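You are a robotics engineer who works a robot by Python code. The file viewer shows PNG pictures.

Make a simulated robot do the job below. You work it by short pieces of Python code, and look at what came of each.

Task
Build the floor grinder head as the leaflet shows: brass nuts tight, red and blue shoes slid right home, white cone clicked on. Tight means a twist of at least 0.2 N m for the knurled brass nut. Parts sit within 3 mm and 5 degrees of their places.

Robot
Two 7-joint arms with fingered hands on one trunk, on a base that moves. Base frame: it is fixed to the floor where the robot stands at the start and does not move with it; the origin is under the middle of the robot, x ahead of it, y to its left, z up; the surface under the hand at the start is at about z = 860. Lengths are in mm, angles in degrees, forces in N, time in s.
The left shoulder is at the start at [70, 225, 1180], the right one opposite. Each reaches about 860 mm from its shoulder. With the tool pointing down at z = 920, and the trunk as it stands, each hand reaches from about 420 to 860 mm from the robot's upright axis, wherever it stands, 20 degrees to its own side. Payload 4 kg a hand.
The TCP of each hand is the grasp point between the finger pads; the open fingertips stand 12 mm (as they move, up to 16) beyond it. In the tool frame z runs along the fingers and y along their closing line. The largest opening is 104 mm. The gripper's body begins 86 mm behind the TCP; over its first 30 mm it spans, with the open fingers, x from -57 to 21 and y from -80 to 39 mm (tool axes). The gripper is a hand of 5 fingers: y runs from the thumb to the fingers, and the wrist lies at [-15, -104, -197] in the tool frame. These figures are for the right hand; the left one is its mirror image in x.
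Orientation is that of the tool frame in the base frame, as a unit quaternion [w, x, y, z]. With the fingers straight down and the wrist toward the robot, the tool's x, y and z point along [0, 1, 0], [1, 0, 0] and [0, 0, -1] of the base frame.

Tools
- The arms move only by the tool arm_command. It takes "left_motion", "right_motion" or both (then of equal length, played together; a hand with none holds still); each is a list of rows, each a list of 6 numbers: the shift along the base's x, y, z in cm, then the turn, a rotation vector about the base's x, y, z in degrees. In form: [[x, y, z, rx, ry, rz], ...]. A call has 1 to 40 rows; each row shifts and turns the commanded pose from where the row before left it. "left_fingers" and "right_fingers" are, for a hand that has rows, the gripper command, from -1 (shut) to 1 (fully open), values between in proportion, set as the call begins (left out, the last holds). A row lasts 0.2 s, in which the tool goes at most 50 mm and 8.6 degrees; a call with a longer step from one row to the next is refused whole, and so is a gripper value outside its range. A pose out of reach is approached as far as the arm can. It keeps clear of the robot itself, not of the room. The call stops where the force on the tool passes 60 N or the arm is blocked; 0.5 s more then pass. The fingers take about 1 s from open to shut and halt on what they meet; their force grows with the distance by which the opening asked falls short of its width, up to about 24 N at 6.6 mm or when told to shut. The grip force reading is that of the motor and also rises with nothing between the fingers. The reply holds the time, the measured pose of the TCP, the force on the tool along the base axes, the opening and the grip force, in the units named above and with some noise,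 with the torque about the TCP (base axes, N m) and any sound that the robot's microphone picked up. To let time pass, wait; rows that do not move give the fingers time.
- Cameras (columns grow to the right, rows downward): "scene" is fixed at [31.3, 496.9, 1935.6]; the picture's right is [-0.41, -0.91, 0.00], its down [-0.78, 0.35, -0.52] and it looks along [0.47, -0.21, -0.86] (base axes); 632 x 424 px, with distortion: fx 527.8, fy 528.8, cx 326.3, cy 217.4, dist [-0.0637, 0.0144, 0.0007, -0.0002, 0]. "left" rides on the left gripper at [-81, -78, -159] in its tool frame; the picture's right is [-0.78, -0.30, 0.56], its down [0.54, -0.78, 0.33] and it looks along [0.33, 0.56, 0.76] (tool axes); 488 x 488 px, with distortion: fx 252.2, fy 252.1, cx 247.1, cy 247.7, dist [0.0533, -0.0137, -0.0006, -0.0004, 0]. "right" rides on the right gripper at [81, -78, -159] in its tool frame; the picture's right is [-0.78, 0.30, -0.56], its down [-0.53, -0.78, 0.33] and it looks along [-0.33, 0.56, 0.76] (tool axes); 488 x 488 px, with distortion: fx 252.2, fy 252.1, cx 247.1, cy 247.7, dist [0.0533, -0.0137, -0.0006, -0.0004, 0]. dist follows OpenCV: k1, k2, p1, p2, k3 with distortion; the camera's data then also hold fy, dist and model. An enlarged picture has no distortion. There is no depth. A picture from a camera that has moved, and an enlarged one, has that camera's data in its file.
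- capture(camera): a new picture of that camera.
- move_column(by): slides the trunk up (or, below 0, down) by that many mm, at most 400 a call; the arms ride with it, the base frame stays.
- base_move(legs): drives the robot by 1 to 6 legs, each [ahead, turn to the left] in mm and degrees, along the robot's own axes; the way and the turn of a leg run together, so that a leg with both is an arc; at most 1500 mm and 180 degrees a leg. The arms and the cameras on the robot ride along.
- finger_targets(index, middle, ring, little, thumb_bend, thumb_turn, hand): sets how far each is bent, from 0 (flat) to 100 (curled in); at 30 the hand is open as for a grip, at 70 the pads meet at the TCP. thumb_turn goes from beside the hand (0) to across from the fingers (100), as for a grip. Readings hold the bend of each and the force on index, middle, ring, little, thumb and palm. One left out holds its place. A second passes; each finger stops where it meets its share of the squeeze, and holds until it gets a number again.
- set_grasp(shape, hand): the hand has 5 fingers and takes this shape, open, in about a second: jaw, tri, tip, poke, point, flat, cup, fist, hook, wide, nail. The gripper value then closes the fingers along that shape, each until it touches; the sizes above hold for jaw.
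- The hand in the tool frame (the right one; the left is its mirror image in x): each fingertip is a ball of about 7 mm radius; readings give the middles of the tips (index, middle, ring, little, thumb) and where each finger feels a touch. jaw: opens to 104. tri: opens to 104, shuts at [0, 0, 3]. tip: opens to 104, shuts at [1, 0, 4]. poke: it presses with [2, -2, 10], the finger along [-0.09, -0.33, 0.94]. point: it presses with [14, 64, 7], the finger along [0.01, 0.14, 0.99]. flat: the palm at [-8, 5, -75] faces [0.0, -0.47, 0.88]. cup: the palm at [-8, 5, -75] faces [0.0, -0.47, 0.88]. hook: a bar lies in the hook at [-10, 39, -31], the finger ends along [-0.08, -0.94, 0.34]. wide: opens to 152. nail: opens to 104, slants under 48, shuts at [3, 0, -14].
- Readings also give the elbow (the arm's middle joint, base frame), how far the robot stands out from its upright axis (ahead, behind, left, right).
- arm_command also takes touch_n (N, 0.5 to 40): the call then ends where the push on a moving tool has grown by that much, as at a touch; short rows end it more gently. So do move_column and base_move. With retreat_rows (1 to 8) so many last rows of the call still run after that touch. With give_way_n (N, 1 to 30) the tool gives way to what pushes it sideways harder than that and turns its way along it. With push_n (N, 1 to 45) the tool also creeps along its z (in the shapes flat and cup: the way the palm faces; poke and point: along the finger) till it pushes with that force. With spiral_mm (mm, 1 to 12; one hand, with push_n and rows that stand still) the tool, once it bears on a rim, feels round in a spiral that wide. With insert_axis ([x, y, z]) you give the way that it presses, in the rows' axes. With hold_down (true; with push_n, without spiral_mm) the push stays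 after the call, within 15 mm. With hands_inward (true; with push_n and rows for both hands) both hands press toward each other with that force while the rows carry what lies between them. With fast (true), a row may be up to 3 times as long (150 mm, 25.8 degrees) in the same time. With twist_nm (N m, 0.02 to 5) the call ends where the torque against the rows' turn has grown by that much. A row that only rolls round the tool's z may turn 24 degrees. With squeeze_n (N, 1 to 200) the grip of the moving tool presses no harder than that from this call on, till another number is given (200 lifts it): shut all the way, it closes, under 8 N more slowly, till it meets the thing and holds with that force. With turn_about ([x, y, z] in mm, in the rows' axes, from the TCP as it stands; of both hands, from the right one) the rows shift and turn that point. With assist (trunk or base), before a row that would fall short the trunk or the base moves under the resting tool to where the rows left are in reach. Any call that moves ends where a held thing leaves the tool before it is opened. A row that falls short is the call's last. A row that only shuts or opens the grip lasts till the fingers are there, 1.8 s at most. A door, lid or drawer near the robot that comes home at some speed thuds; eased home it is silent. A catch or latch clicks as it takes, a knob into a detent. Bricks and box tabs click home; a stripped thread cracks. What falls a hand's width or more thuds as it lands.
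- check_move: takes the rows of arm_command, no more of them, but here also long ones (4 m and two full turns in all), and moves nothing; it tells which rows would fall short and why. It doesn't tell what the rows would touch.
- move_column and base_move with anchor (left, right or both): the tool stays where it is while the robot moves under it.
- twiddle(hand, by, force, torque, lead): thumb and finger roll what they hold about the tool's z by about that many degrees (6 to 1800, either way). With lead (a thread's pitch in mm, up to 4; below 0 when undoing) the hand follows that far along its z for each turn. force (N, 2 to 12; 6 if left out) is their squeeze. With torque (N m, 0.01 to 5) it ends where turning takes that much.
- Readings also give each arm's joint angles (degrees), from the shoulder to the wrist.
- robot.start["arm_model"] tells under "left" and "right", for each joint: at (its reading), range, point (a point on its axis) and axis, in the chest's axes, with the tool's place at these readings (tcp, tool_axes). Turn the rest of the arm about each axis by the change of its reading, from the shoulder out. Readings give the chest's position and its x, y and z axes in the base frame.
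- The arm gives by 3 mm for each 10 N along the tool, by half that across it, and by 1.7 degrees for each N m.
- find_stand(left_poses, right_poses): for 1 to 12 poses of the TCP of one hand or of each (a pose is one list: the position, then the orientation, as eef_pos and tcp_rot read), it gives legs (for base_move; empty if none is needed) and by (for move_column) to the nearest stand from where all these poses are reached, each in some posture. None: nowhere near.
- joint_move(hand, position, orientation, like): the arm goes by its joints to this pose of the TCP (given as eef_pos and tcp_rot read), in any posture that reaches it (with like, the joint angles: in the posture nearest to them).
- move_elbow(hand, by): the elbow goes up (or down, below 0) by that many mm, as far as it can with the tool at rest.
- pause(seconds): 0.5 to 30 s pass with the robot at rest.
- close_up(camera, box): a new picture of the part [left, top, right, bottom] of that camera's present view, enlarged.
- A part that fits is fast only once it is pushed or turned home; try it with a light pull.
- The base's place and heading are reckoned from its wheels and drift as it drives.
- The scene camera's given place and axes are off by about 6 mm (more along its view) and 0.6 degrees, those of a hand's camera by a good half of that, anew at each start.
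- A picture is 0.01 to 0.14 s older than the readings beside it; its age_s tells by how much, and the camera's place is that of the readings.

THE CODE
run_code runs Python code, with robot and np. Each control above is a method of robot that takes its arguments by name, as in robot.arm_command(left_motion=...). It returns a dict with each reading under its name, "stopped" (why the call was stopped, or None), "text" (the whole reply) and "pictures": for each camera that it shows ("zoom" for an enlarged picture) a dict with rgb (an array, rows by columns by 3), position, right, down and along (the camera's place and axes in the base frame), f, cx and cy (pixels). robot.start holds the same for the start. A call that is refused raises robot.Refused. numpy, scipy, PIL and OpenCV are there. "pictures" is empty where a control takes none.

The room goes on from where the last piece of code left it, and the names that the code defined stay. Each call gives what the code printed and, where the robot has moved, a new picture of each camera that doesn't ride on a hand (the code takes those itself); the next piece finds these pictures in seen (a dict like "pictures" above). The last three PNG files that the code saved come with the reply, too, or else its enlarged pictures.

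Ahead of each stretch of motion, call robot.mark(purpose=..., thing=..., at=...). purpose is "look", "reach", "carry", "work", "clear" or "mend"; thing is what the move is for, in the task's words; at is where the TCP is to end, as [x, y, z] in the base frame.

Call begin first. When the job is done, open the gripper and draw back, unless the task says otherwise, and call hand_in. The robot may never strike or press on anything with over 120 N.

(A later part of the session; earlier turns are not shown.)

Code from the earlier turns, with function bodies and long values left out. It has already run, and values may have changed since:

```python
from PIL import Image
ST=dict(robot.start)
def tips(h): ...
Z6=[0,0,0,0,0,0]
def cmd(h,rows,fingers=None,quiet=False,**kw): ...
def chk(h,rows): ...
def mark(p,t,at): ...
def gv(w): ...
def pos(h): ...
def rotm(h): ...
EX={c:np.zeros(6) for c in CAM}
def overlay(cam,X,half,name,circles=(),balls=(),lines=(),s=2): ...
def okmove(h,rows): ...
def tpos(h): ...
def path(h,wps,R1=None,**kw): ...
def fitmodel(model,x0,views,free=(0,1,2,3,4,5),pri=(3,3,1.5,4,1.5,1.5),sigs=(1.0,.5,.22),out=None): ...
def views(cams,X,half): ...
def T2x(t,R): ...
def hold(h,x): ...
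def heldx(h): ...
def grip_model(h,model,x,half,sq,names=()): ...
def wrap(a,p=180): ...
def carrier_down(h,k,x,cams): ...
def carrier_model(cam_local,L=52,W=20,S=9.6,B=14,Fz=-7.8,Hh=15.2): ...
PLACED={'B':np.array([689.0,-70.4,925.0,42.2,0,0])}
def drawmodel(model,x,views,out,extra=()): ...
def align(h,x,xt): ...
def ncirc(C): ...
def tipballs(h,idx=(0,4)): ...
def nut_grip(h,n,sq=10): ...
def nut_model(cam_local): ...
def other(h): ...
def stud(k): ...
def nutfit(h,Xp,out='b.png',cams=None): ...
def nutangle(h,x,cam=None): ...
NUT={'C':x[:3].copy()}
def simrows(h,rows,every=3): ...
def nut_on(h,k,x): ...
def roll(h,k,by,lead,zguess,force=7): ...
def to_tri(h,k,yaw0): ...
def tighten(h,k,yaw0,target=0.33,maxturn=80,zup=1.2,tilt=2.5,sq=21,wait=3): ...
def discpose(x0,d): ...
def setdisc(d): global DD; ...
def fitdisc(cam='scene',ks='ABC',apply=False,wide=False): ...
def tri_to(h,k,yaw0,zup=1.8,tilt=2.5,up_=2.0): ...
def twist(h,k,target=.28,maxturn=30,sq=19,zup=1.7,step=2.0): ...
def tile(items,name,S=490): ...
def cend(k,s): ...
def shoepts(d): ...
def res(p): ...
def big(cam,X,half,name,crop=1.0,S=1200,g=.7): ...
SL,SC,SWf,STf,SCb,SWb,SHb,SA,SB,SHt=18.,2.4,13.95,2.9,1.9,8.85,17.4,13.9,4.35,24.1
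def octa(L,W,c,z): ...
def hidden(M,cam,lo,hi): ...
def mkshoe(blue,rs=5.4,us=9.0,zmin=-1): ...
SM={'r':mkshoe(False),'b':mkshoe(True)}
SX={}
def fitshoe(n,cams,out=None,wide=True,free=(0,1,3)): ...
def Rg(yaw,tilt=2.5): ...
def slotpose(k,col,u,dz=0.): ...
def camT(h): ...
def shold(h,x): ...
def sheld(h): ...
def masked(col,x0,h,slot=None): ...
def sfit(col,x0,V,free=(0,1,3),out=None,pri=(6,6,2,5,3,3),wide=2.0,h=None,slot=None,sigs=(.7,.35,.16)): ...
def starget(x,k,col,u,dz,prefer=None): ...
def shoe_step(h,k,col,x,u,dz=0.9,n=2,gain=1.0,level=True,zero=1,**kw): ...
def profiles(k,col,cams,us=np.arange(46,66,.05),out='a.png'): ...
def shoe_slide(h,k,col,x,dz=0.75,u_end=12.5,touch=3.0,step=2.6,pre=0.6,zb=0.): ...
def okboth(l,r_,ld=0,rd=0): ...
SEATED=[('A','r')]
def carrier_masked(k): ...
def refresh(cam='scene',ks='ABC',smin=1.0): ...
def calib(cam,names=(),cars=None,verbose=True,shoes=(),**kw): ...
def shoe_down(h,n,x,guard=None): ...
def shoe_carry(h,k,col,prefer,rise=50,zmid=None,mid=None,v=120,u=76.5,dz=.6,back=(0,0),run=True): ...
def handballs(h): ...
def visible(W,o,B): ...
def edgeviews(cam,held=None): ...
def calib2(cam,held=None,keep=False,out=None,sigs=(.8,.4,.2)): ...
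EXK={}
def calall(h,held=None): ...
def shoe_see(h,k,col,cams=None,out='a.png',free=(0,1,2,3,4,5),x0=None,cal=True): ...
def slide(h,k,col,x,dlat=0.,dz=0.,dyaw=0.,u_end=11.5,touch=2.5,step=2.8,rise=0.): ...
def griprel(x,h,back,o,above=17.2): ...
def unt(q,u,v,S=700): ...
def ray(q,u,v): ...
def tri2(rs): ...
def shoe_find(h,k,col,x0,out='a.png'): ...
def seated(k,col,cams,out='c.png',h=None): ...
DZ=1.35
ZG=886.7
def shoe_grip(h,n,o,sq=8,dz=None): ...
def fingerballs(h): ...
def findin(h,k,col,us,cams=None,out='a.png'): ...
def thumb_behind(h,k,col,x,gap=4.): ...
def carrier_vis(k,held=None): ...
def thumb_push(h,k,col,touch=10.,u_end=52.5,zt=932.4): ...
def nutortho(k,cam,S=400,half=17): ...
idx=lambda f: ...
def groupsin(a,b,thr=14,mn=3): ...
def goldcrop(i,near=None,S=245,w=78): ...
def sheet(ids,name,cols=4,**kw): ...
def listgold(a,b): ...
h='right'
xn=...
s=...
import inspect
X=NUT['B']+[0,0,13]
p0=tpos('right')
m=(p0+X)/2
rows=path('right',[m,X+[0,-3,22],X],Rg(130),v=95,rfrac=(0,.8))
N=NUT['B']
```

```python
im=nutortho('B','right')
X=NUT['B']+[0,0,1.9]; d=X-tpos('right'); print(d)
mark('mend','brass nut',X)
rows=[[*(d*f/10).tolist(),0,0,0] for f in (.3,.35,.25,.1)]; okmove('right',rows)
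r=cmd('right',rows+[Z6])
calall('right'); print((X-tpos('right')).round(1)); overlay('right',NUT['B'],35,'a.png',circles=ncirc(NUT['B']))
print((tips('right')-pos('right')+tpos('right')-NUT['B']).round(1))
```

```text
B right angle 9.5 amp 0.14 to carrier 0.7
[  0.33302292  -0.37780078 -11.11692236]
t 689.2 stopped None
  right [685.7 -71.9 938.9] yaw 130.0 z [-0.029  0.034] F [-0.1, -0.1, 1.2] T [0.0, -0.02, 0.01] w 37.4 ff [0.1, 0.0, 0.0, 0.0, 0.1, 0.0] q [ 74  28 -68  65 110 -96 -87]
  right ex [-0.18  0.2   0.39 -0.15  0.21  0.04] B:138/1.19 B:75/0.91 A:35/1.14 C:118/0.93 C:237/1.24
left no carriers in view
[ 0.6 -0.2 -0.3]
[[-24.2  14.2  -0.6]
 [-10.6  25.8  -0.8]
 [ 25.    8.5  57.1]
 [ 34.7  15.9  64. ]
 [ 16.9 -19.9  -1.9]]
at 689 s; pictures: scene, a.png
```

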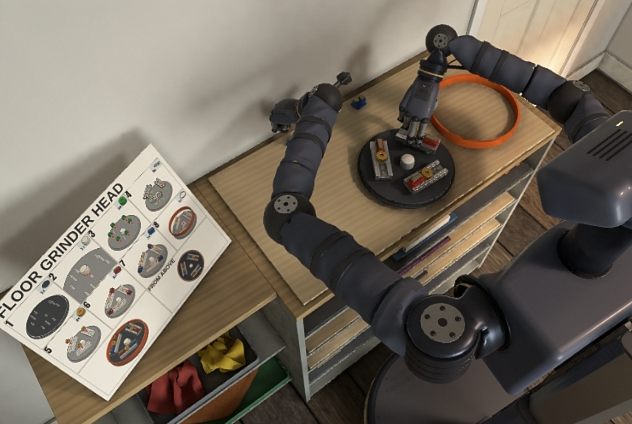

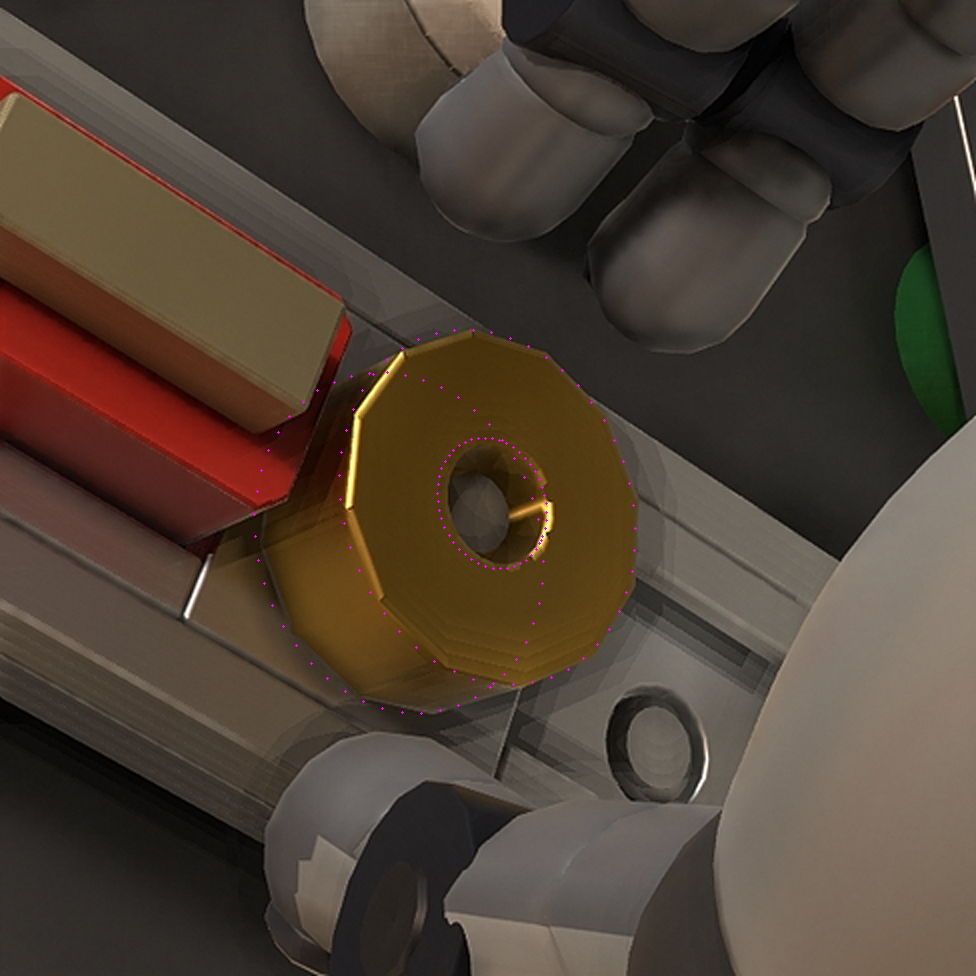

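```python
h='right'; k='B'; N=NUT[k]; X=N+[0,0,1.9]
mark('mend','brass nut',X)
r=cmd(h,[Z6]*4,-1,squeeze_n=20); T0=np.array(ST[h+'_torque']); F0=np.array(ST[h+'_force'])
if np.linalg.norm(F0)>7: raise Exception('side load')
rows=[[0,0,0,0,0,-2.0]]*18; okmove(h,rows)
r=cmd(h,rows,twist_nm=.33)
calall(h); d=N-tpos(h); T=np.array(ST[h+'_torque']); F=np.array(ST[h+'_force'])
print('tool',(rotm(h).T@d).round(1),'Tz about the nut %.3f'%(T[2]-np.cross(d/1000,F)[2]),'T0',T0)
overlay(h,N,30,'a.png',circles=ncirc(N))
```

```text
t 691.1 stopped None
  right [685.9 -71.9 938.9] yaw 130.0 z [-0.029  0.035] F [1.2, -0.2, -0.2] T [0.01, -0.01, 0.0] w 18.0 ff [6.4, 6.6, 0.0, 0.0, 13.4, 0.0] q [ 74  28 -68  65 110 -96 -87]
  | left_mean force: [0.0, 0.15, -0.07]
  | right_mean force: [0.0, -0.09, 0.1]
  | right_touch: [[7.5, 10.7, 3.3], [-5.6, 9.3, 3.3], -, -, [-0.2, -11.3, 2.8]]
t 697.9 stopped None
  right [686.6 -70.6 938.7] yaw 94.7 z [-0.004  0.039] F [3.3, -1.0, 0.7] T [0.02, -0.04, 0.3] w 16.2 ff [12.1, 7.3, 0.0, 0.0, 22.6, 0.0] q [ 69  40 -66  85 103 -73 -52]
  | right_touch: [[7.4, 10.7, 2.7], [-7.1, 9.0, 3.3], -, -, [0.3, -13.4, 3.1]]
  right ex [-0.86 -1.62  0.13 -0.11 -0.24  0.36] B:110/1.10 B:42/0.75 A:186/1.26 A:32/1.55 C:86/1.46 C:206/1.43
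left no carriers in view
tool [ 0.4 -0.2  2.1] Tz about the nut 0.299 T0 [ 0.01 -0.01  0.  ]
at 698 s; pictures: scene, a.png
```

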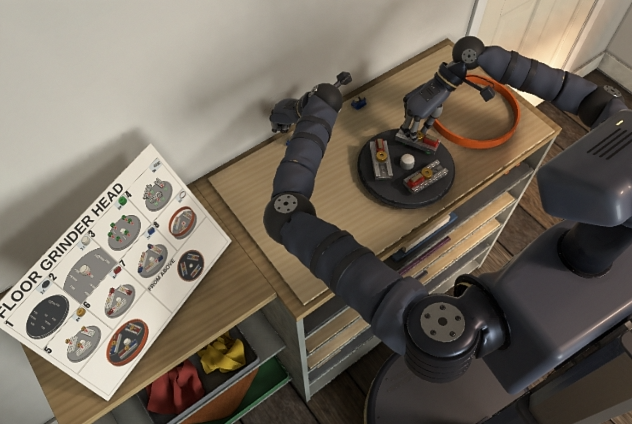

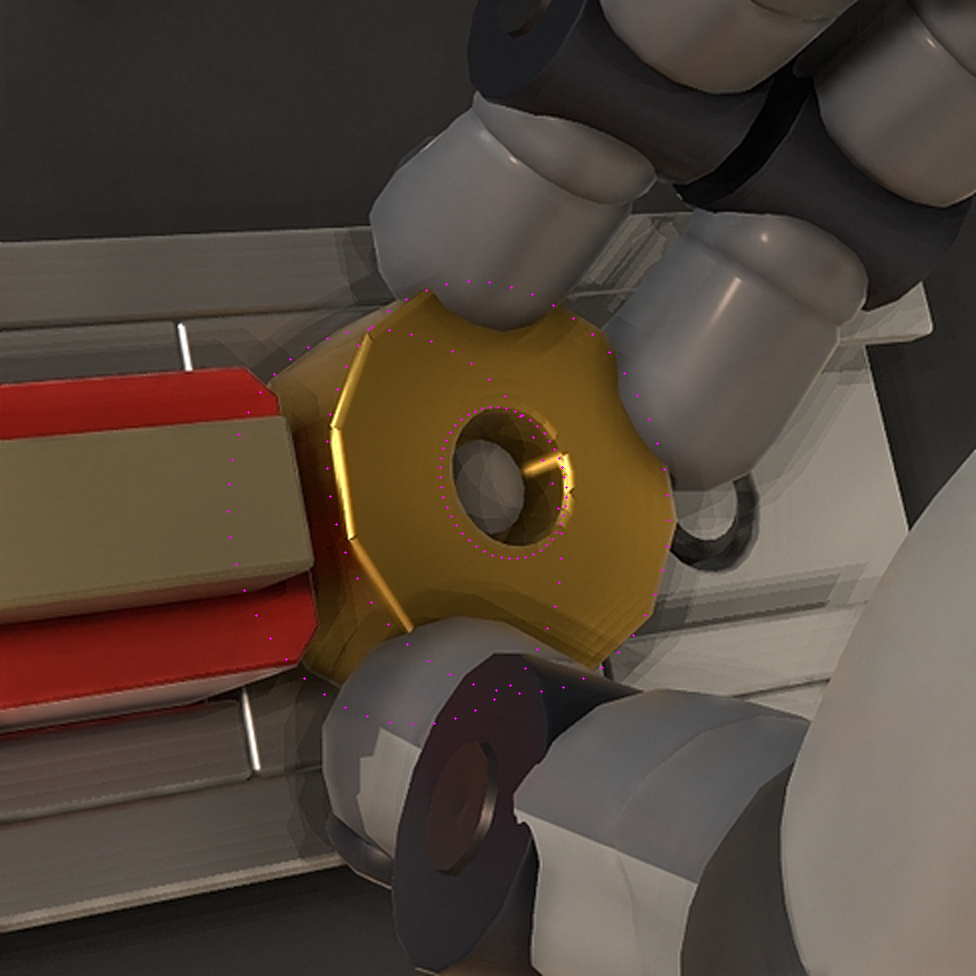

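```python
im2=nutortho('B','right')
Image.fromarray(np.hstack([im,im2])).save('a.png')
refresh('scene')
```

```text
B right angle 22.9 amp 0.17 to carrier 14.1
  refresh A scene [-0.01 -0.04 -0.03] 1.39 
  refresh B scene [-0.03  0.14 -0.06] 0.97 not taken
  refresh C scene [-0.08  0.09  0.02] 1.4
at 698 s; pictures: a.png
```

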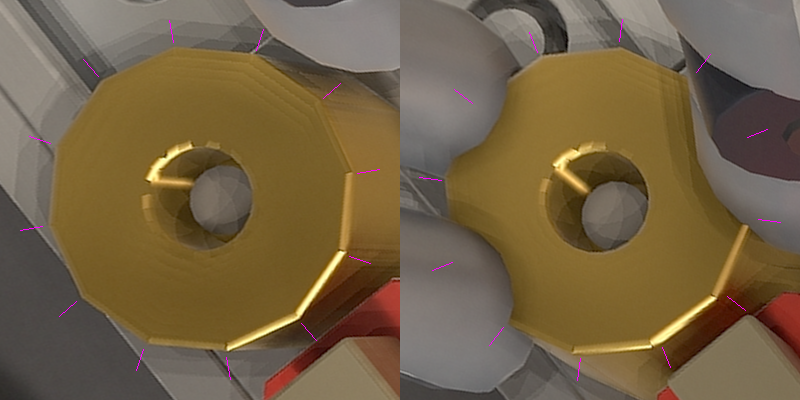

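```python
h='right'; p=tpos(h)
mark('clear','brass nut',p+[0,0,30])
r=cmd(h,[[0,0,0,0,0,1.5]]*2+[Z6]*2,gv(36))
print(ST['right_gripper_width'])
calall(h); im3=nutortho('B','right'); Image.fromarray(np.hstack([im,im2,im3])).save('a.png')
print((tips('right')-pos('right')+tpos('right')-NUT['B']).round(1))
```

```text
t 699.1 stopped None
  right [684.9 -70.6 938.6] yaw 96.9 z [-0.005  0.044] F [-0.8, -0.2, 0.9] T [-0.03, 0.01, -0.02] w 37.3 ff [0.1, 0.0, 0.1, 0.1, 0.1, 0.0] q [ 69  39 -66  84 104 -74 -54]
  | left_mean force: [-0.01, -0.03, -0.2]
  | right_mean force: [0.49, -0.26, -0.08]
37.3
  right ex [-1.   -0.63  0.57 -0.24  0.06 -0.08] B:105/0.99 B:90/1.21 A:185/1.26 C:86/1.31 C:206/1.41
left no carriers in view
B right angle 20.5 amp 0.11 to carrier 11.7
[[-13.5  23.1  -0.5]
 [  3.9  25.8  -0.6]
 [ 24.   -5.   60.4]
 [ 36.7  -5.2  67.3]
 [  1.3 -25.8  -2.4]]
at 699 s; pictures: scene, a.png
```

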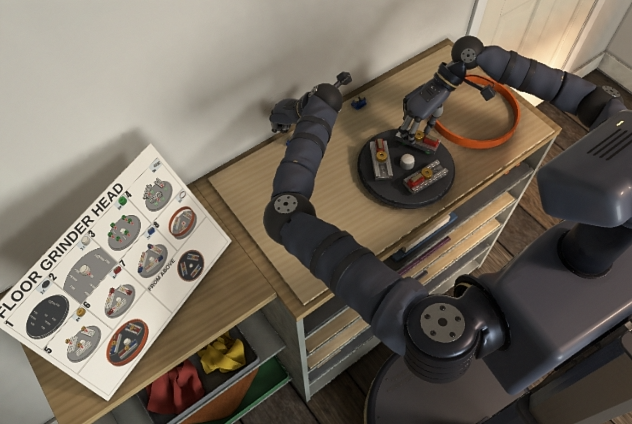

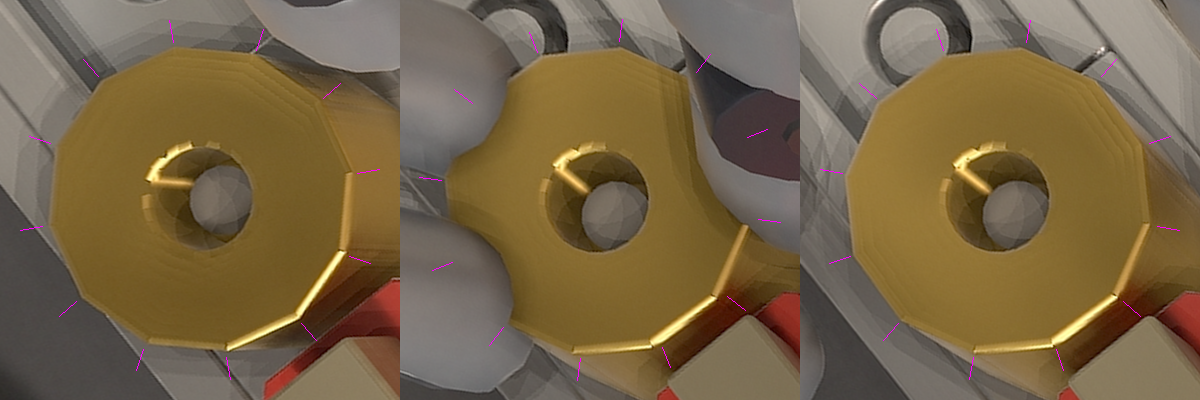

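```python
h='right'; p=tpos(h); H=np.array([765,-215,992.])
mark('clear','brass nut',H)
rows=path(h,[p+[0,0,30],p+[15,-40,52],H],Rg(88),v=110,rfrac=(.25,.9)); okmove(h,rows)
r=cmd(h,rows,gv(31))
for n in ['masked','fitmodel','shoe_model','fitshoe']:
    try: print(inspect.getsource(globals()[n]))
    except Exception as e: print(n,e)
print(SM); print(SX); print(SEATED)
```

```text
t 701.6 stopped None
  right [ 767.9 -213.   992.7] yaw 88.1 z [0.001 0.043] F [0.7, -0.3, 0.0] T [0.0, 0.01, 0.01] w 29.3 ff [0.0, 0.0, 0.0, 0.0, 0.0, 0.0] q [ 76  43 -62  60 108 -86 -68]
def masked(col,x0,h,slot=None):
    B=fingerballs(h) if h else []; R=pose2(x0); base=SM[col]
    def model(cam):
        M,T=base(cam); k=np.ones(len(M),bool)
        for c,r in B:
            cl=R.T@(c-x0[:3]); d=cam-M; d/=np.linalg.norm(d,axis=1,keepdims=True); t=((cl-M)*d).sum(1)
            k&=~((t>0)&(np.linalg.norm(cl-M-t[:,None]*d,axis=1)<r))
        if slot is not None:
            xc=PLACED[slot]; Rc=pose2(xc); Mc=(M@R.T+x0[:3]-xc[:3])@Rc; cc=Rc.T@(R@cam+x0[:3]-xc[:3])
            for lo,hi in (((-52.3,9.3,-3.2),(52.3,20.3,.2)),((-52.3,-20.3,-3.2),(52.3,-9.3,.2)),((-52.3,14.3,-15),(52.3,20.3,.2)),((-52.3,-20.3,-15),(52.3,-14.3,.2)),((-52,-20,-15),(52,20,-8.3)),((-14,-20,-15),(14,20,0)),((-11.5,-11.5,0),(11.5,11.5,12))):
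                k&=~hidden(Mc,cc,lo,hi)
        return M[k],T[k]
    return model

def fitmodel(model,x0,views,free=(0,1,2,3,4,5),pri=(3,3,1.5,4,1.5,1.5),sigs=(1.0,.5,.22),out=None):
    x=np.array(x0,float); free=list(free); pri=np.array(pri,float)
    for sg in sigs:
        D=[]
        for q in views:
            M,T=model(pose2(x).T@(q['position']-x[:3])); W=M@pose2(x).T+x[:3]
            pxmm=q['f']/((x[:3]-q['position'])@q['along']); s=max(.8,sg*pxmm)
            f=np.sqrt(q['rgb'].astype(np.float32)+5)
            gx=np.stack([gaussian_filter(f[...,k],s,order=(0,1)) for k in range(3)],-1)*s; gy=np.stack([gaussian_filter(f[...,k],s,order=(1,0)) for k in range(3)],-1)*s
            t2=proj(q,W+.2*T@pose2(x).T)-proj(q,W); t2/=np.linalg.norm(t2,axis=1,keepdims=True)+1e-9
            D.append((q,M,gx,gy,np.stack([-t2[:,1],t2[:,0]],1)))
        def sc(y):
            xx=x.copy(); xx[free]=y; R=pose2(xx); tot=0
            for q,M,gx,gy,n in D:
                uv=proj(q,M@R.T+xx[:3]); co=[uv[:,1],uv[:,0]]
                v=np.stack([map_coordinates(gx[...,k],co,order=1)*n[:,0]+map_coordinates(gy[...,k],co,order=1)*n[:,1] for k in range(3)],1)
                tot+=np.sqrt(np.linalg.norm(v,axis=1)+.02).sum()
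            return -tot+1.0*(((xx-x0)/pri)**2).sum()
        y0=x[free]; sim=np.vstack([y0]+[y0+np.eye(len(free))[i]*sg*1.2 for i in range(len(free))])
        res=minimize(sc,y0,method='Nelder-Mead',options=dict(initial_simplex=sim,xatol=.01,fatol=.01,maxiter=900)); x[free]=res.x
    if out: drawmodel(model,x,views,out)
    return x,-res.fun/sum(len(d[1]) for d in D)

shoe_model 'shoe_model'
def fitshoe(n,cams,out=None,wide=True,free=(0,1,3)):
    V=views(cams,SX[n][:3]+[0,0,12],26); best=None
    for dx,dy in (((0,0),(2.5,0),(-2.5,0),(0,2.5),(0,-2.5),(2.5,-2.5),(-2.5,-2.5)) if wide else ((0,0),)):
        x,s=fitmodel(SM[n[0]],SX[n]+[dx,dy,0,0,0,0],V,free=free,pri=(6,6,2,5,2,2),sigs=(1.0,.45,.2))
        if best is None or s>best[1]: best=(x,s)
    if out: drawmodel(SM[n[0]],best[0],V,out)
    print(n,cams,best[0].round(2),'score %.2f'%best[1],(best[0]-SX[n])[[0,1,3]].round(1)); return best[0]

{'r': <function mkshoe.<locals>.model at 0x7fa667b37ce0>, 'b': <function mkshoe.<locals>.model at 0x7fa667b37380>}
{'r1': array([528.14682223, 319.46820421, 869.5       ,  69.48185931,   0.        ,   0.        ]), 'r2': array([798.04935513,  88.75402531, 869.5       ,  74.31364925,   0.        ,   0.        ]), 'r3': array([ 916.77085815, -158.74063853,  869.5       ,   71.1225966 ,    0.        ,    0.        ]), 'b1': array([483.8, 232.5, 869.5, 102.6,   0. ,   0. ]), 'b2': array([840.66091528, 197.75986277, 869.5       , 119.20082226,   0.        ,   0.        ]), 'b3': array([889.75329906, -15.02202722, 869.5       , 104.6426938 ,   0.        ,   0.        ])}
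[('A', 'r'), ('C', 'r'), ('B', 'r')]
at 702 s; pictures: scene
```

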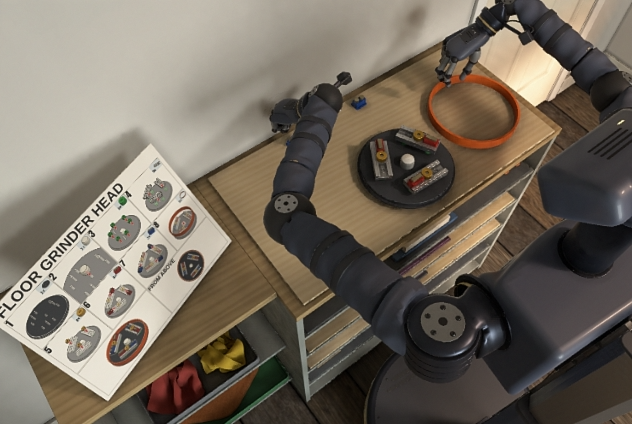

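```python
print([ (c.cell_contents if not hasattr(c.cell_contents,'shape') else c.cell_contents.shape) for c in SM['b'].__closure__], SM['b'].__code__.co_freevars)
x,s=sfit('b',SX['b2'],views(['left'],SX['b2'][:3]+[0,0,12],26),out='a.png',wide=1.5,h='left'); print(x.round(2),s)
```

```text
[True, 5.4, 9.0, -1] ('blue', 'rs', 'us', 'zmin')
[840.15 197.58 869.5  119.77   0.     0.  ] 0.6998907595841509
at 702 s; pictures: a.png
```

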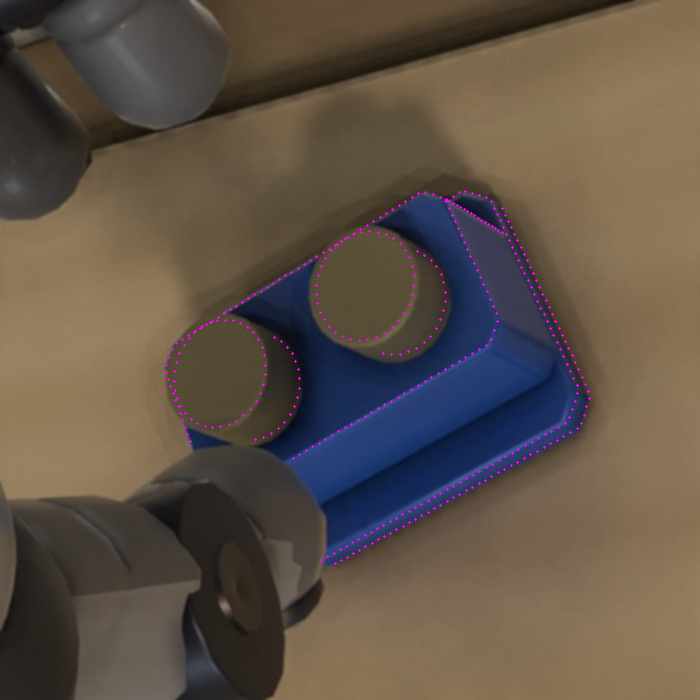

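```python
V=views(['left'],SX['b2'][:3]+[0,0,12],26); x0=x.copy()
for rs in (5.4,5.7,6.0,6.2):
    o=[]
    for us in (8.6,9.0,9.4):
        SM['b']=mkshoe(True,rs,us); xx,s=sfit('b',x0,V,wide=0,h='left',sigs=(.3,.16)); o.append('%.3f'%s)
    print(rs,o,xx.round(2))
print(SL,SWf,SC,STf,SWb,SCb,SHb,SHt)
```

```text
5.4 ['0.724', '0.706', '0.709'] [840.16 197.62 869.5  119.65   0.     0.  ]
5.7 ['0.753', '0.756', '0.753'] [840.12 197.57 869.5  119.88   0.     0.  ]
6.0 ['0.778', '0.818', '0.786'] [840.17 197.64 869.5  119.45   0.     0.  ]
6.2 ['0.773', '0.810', '0.788'] [840.17 197.67 869.5  119.49   0.     0.  ]
18.0 13.95 2.4 2.9 8.85 1.9 17.4 24.1
at 702 s; pictures: 3296_zoom.png
```

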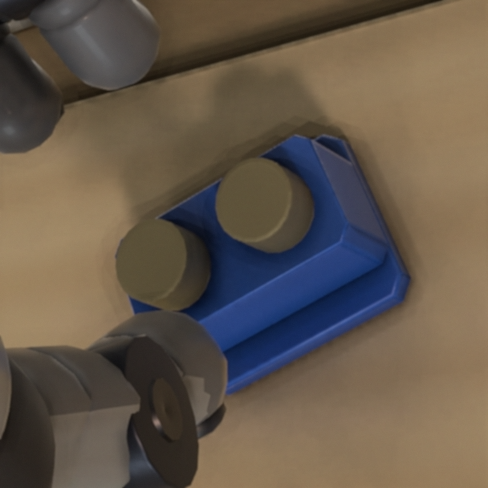

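```python
SM['b']=mkshoe(True,6.0,9.0); print(ZG,DZ); ZG=887.3
x,s=sfit('b',x0,V,wide=0,h='left',sigs=(.3,.16))
x,o=shoe_down('left','b2',x)
V=views(['left'],x[:3]+[0,0,12],26); print(sfit('b',x,V,free=(0,1,2,3),wide=0,h='left',pri=(6,6,5,5,3,3),sigs=(.3,.16)))
```

```text
886.7 1.35
t 703.2 stopped None
  left [841.7 198.6 887.5] yaw 29.4 z [0.038 0.019] F [-0.4, 0.5, 0.4] T [0.01, -0.04, 0.02] w 32.1 ff [0.0, 0.0, 0.1, 0.0, 0.0, 0.0] q [ 78  16 -88  60  42 -71  77]
left calib  ex [0. 0. 0. 0. 0. 0.] max res 0.00
[840.68 197.93 869.5  119.68   0.     0.  ] score 0.81 shoe from TCP [-0.1 -1.2 18. ] dyaw 0.2
(array([840.32387364, 197.06780685, 870.97005377, 119.64576654,   0.        ,   0.        ]), np.float64(0.8624331047769721))
at 703 s; pictures: scene, a.png
```

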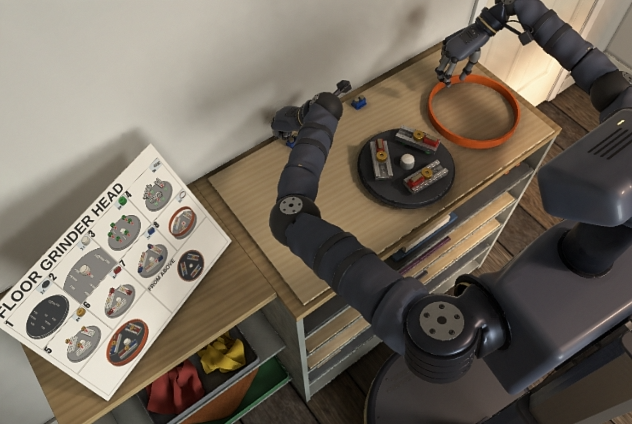

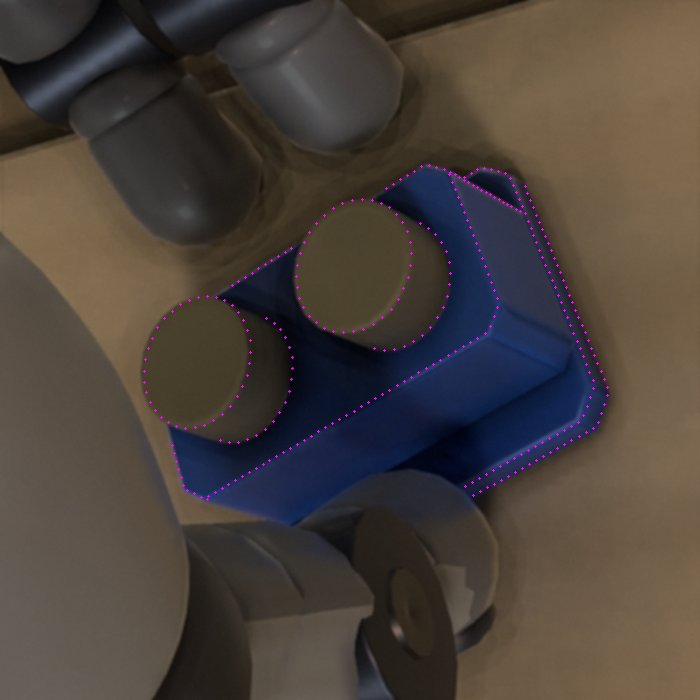

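```python
x=shoe_grip('left','b2',o,sq=9,dz=-.1)
print(tips('left')-pos('left')); print(tpos('left'))
rows=shoe_carry('left','B','b',-80,rise=60,mid=(800,70),zmid=968,v=120,dz=1.6,run=False); okmove('left',rows)
```

```text
t 705.1 stopped None
  left [841.7 198.5 887.2] yaw 29.4 z [0.037 0.019] F [-0.1, 0.1, 0.2] T [0.01, -0.03, 0.01] w 14.7 ff [3.6, 3.8, 0.0, 0.0, 7.5, 0.0] q [ 78  16 -88  60  42 -71  77]
  | left_mean force: [0.03, -0.27, 0.32]
  | left_touch: [[-8.1, 6.7, 4.2], [8.5, 6.9, 4.2], -, -, [-0.8, -10.8, 3.4]]
  | right_mean force: [0.16, 0.07, 0.0]
left calib  ex [0. 0. 0. 0. 0. 0.] max res 0.00
[840.53 197.86 869.5  120.5    0.     0.  ] score 0.80 shoe from TCP [ 0.  -1.3 17.8] tips z [14.1 14.8 14.9]
[[ 15.0477906   -1.50751874  -3.66897605]
 [  6.3971176   13.3618105   -3.00647741]
 [-21.40522797  17.09244211  62.68272998]
 [-26.33515526  26.26060766  67.17834534]
 [-14.55921874  -7.75879304  -2.89659808]]
[841.7 198.5 887.3]
18 rows, turn [  0.    0.  -81.7]
at 705 s; pictures: scene, b.png
```

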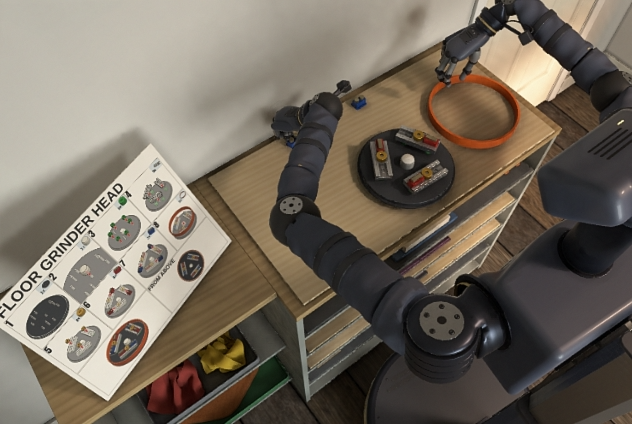

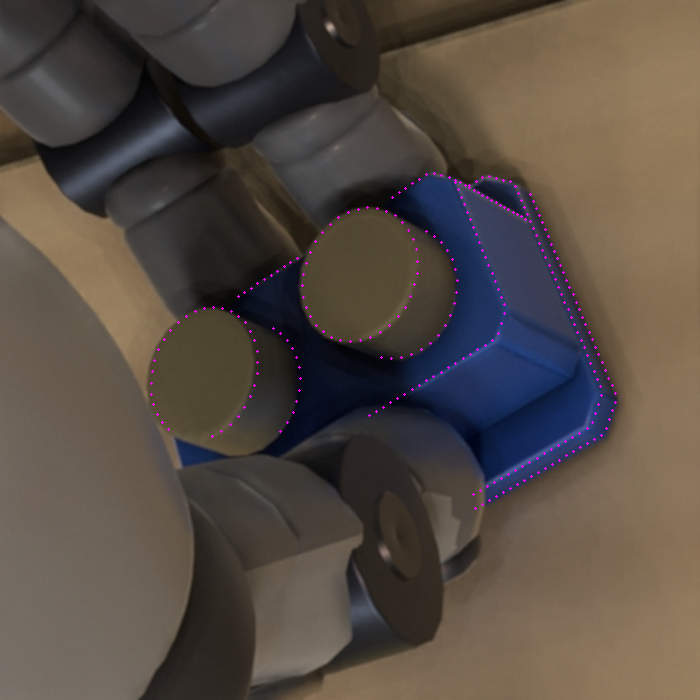

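```python
r=shoe_carry('left','B','b',-80,rise=60,mid=(800,70),zmid=968,v=120,dz=1.6)
refresh('scene')
x=shoe_see('left','B','b'); print(x.round(2))
```

```text
18 rows, turn [  0.    0.  -81.7]
t 709.2 stopped None
  left [746.6 -27.3 935.8] yaw -52.2 z [ 0.03  -0.038] F [-0.3, -1.2, -1.3] T [-0.02, 0.0, 0.01] w 14.0 ff [3.4, 4.2, 0.1, 0.0, 7.7, 0.0] q [ 80  12 -83  72  77 -52   3]
  | left_mean force: [0.29, 0.18, -0.98]
  | left_touch: [[-8.2, 7.1, 3.7], [9.3, 7.1, 3.6], -, -, [0.6, -10.8, 3.7]]
  | right_mean force: [0.02, -0.23, -0.11]
  refresh A scene [0.03 0.01 0.01] 1.22 
  refresh B scene [-0.26 -0.06 -0.07] 1.15 
  refresh C scene [ 0.    0.   -0.03] 1.45 
  left ex [ 0.37  0.11  0.27  0.03 -0.02 -0.01] B:129/1.13 B:209/1.09 A:117/1.18
  right ex [-1.54 -1.67  1.3  -0.21  0.09 -0.08] B:124/1.34 B:176/0.90 A:168/1.24 A:119/1.12 C:118/0.93 C:240/1.17
score 0.81 moved in hand [-0.6  0.4  0.8 -2.2  1.9 -0.2] | nose u,lat,z [58.85 -0.44  2.63] tail [94.81 -1.7   1.49] yaw err -2.0 roll -0.5 TCP above foot 17.0
[745.74 -25.71 919.13  36.67   1.83  -0.54]
at 709 s; pictures: scene, a.png
```

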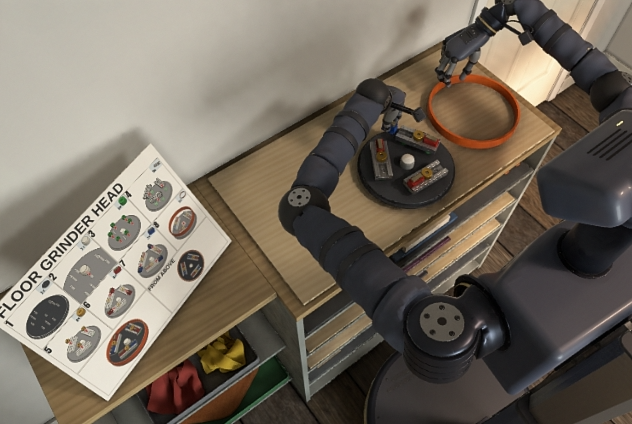

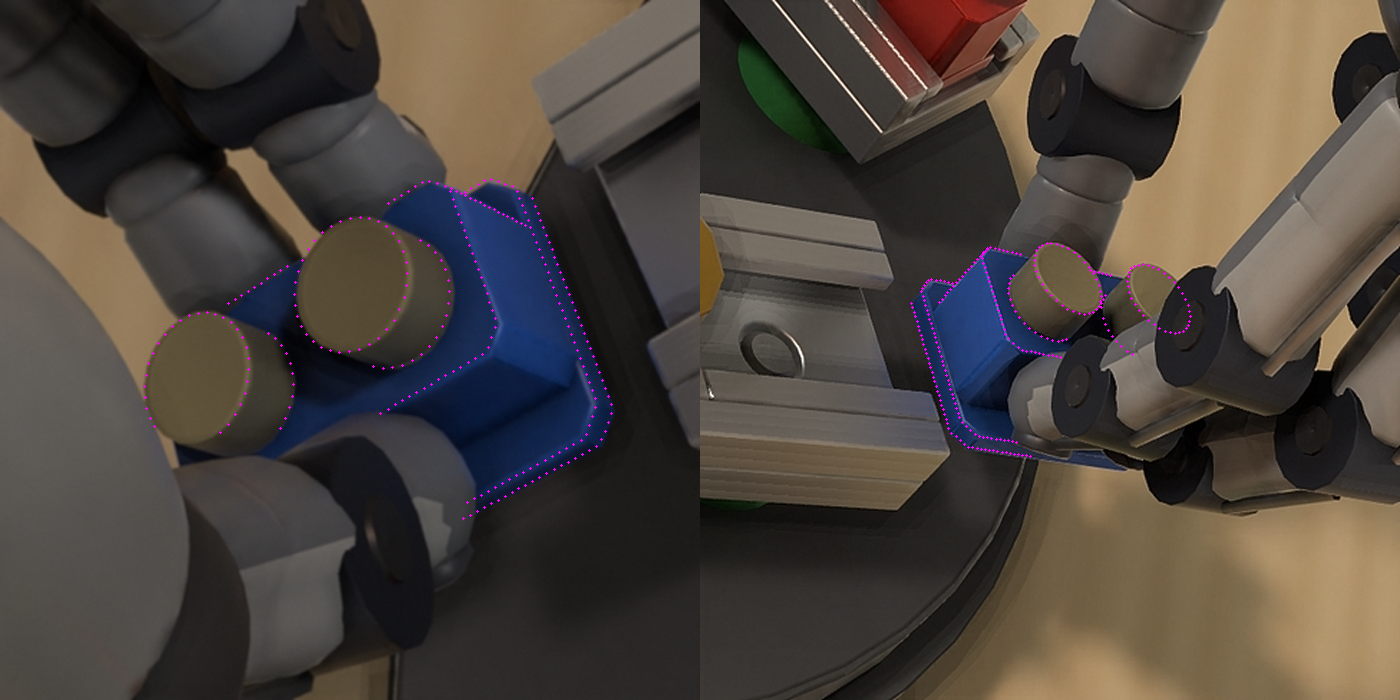

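```python
shold('left',x); r=shoe_step('left','B','b',x,54.2,dz=1.55,n=3)
x=shoe_see('left','B','b'); print(x.round(2))
```

```text
shift [-4.56 -2.48 -0.53] turn [ 1.5 -1.1  2. ]
t 710.2 stopped None
  left [741.3 -28.3 935.4] yaw -50.5 z [ 0.05  -0.012] F [-0.1, 0.3, -0.4] T [0.0, 0.02, 0.04] w 14.1 ff [3.7, 4.1, 0.0, 0.0, 7.8, 0.1] q [ 80  12 -84  75  73 -52   9]
  | left_touch: [[-8.3, 6.6, 4.6], [9.5, 7.3, 4.2], -, -, [0.9, -12.0, 2.5]]
  left ex [ 0.54 -1.09  0.67 -0.   -0.04  0.01] B:123/1.17 B:197/1.08 A:115/1.14
  right ex [-1.45 -1.76  1.68 -0.25  0.08 -0.06] B:124/1.36 B:176/0.86 A:168/1.24 A:107/1.19 C:119/0.86 C:240/1.14
score 0.80 moved in hand [-0.   0.1  0.  -0.1 -0.3  0.2] | nose u,lat,z [53.96  0.68  2.08] tail [89.96  0.4   2.25] yaw err -0.4 roll 0.0 TCP above foot 16.9
[740.93 -27.49 919.23  38.25  -0.28   0.03]
at 710 s; pictures: scene, a.png
```

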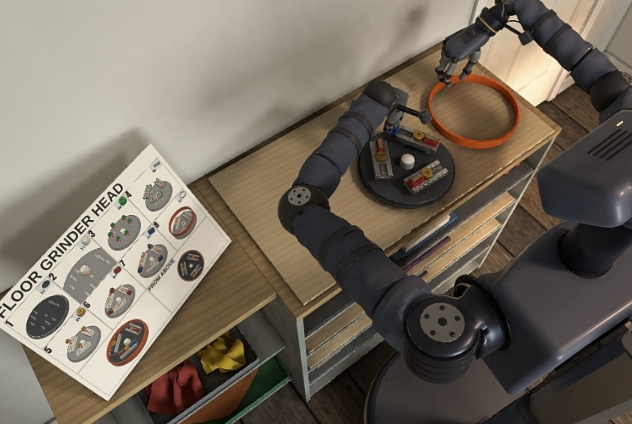

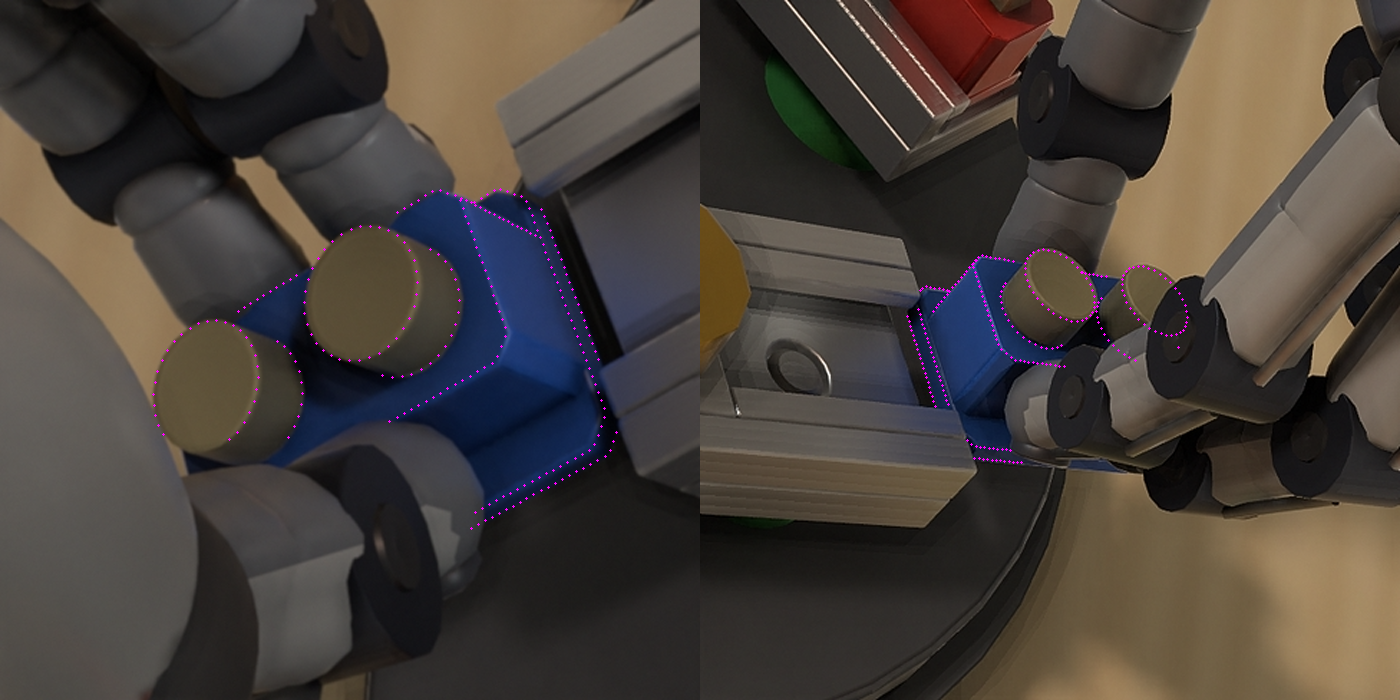

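```python
shold('left',x)
r=slide('left','B','b',x,dlat=-.4,dz=-.4,dyaw=.3,touch=3.0,rise=.3,u_end=11)
x=shoe_see('left','B','b'); print(x.round(2))
```

```text
21 rows
t 712.7 stopped stopped in row 10 (left hand): the force on the tool changed by as much as was asked; the commanded pose now lies on the row's line, as far along as the tool got
  left [735.7 -34.8 936.9] yaw -49.8 z [ 0.052 -0.012] F [0.3, -0.1, 0.9] T [-0.04, 0.04, -0.04] w 12.5 ff [3.8, 3.4, 0.1, 0.0, 7.1, 0.0] q [ 80  12 -85  77  71 -52  12]
  | left_touch: [[-7.9, 7.0, 2.9], [7.4, 6.8, 3.4], -, -, [0.8, -11.1, 3.1]]
  | stopped in row 10 (left hand): the force on the tool changed by as much as was asked; the commanded pose now lies on the row's line, as far along as the tool got
  left ex [-0.27 -0.27 -0.63  0.05 -0.03 -0.15] B:123/1.20 B:181/1.08 A:116/1.11
  right ex [-1.17 -1.8   0.73 -0.14  0.1  -0.04] B:124/1.37 B:163/1.02 A:168/1.23 A:90/1.34 C:119/0.92 C:240/1.20
score 0.80 moved in hand [ 0.  -0.  -0.5  0.6 -0.3 -0.3] | nose u,lat,z [45.25 -0.29  1.59] tail [81.24  0.14  1.99] yaw err 0.7 roll -0.3 TCP above foot 17.5
[734.51 -33.43 918.86  39.37  -0.63  -0.33]
at 713 s; pictures: scene, a.png
```

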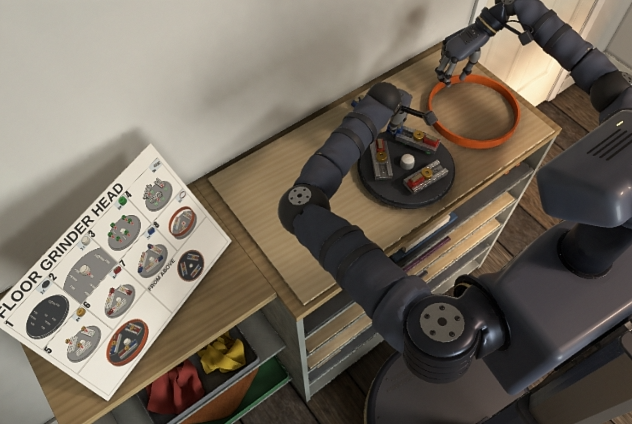

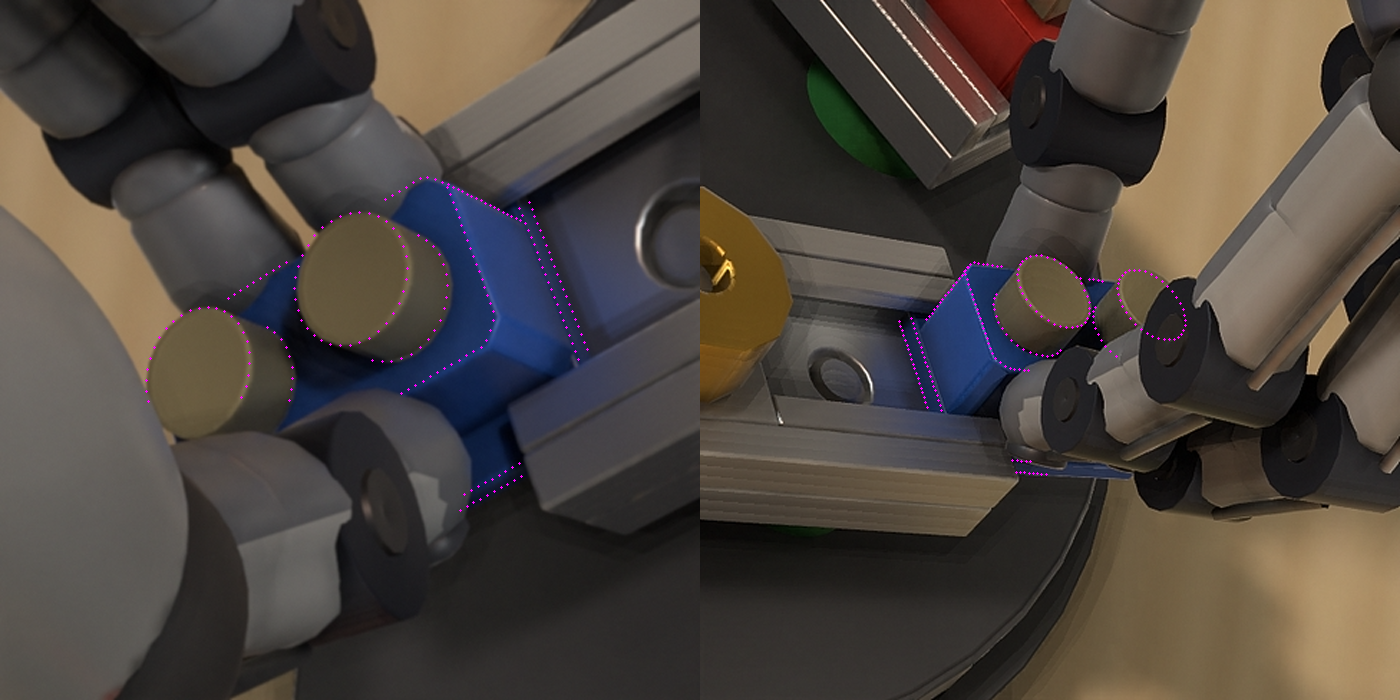

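```python
xt,o=slotpose('B','b',52); lat=np.cross([0,0,1],o)
T=tips('left')-pos('left')+tpos('left'); print(((T-slotpose('B','b',0)[0][:3])@np.stack([o,lat,[0,0,1]],1)).round(1), T[:,2].round(1), tpos('left'))
X=xt[:3]-lat*16+[0,0,8]
big('right',X,16,'a.png',S=900); big('left',X,16,'b.png',S=900)
```

```text
[[ 54.9 -13.7  16.9]
 [ 71.6 -13.6  16.1]
 [ 85.1   5.8  86.2]
 [ 98.1   8.4  91.6]
 [ 62.6  12.6  15.6]] [ 933.9  933.2 1003.3 1008.6  932.7] [735.48494591 -35.26265299 936.31969282]
at 713 s; pictures: a.png, b.png
```

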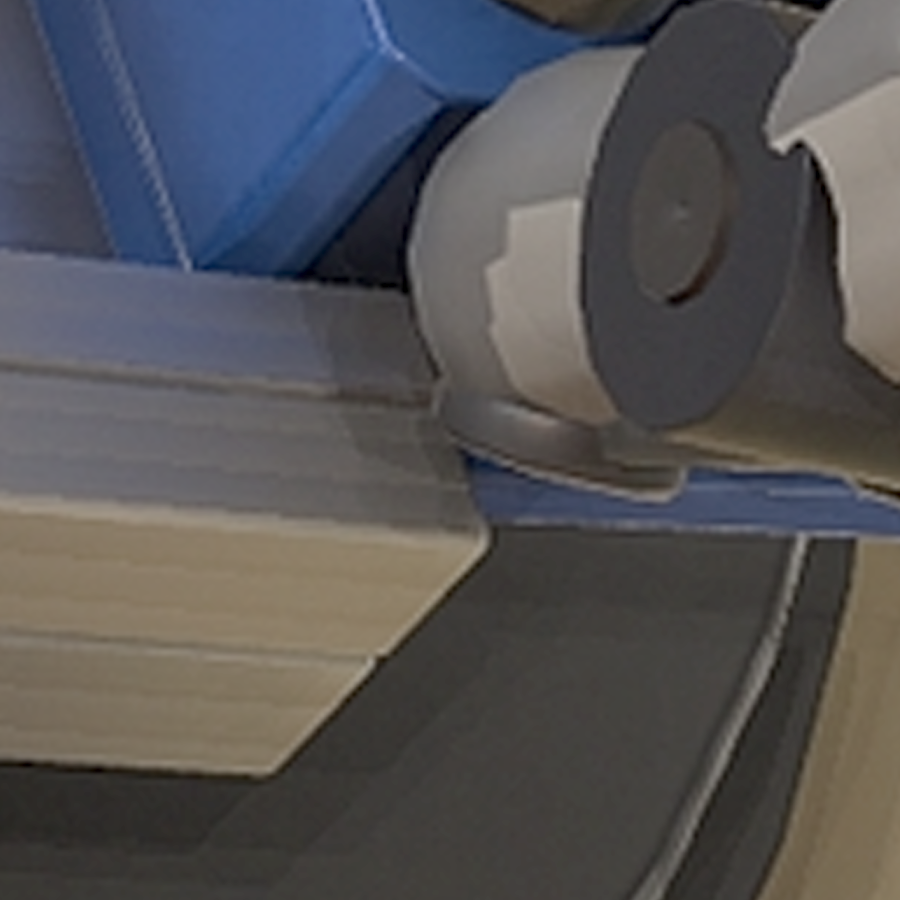

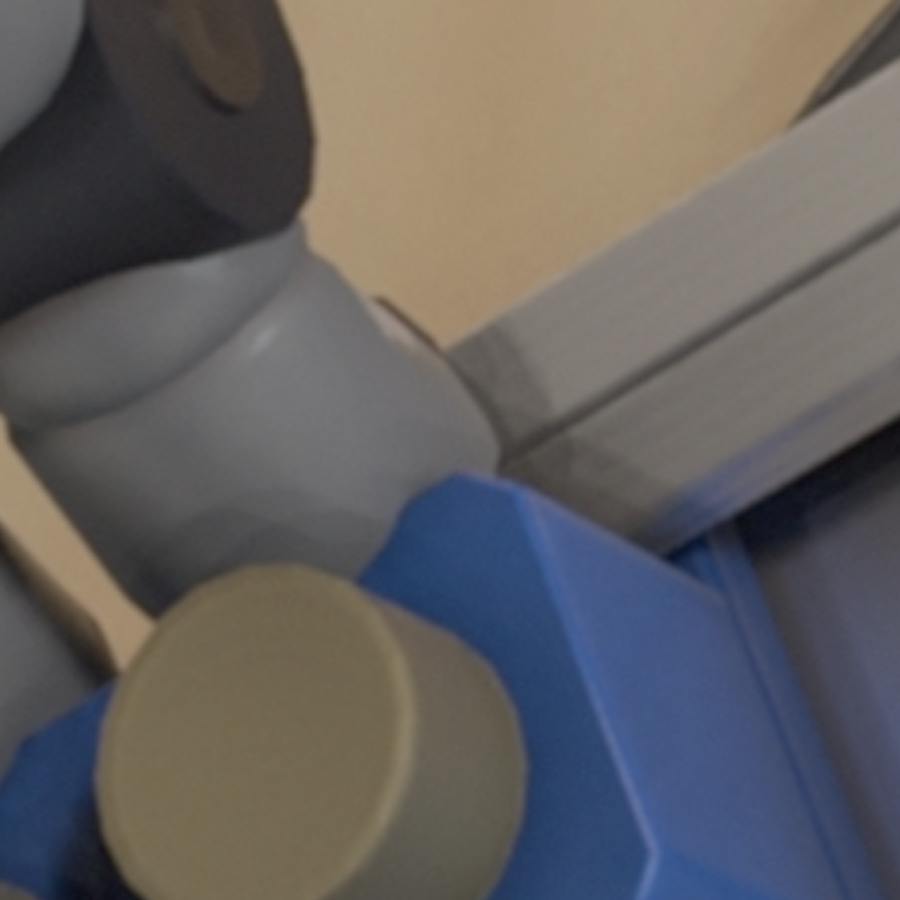

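```python
shold('left',x)
r=slide('left','B','b',x,dlat=0.,dz=0.,dyaw=-.3,touch=5.0,rise=.2,u_end=11.5)
x=shoe_see('left','B','b'); print(x.round(2))
```

```text
16 rows
t 715.2 stopped stopped in row 9 (left hand): the force on the tool changed by as much as was asked; the commanded pose now lies on the row's line, as far along as the tool got
  left [727.7 -40.3 935.6] yaw -50.2 z [ 0.047 -0.009] F [2.6, 1.7, -1.0] T [0.0, 0.0, -0.04] w 12.5 ff [2.9, 4.3, 0.0, 0.0, 7.4, 0.1] q [ 80  12 -85  78  70 -53  13]
  | left_touch: [[-8.8, 5.4, 2.0], [7.4, 7.5, 2.9], -, -, [1.7, -11.0, 2.4]]
  | stopped in row 9 (left hand): the force on the tool changed by as much as was asked; the commanded pose now lies on the row's line, as far along as the tool got
  left ex [ 0.97 -1.05  0.61  0.11 -0.09 -0.13] B:123/1.24 B:148/1.05 A:114/1.09
  right ex [-1.1  -2.07  1.02 -0.13  0.1   0.01] B:124/1.38 B:125/1.08 A:168/1.26 A:75/1.54 C:118/0.93 C:240/1.20
score 0.78 moved in hand [ 0.8  0.7  0.3 -2.7 -0.7  0. ] | nose u,lat,z [37.47  0.18  1.71] tail [73.44 -1.28  2.54] yaw err -2.3 roll 0.0 TCP above foot 17.2
[728.73 -38.67 919.19  36.36  -1.31   0.  ]
at 715 s; pictures: scene, a.png
```

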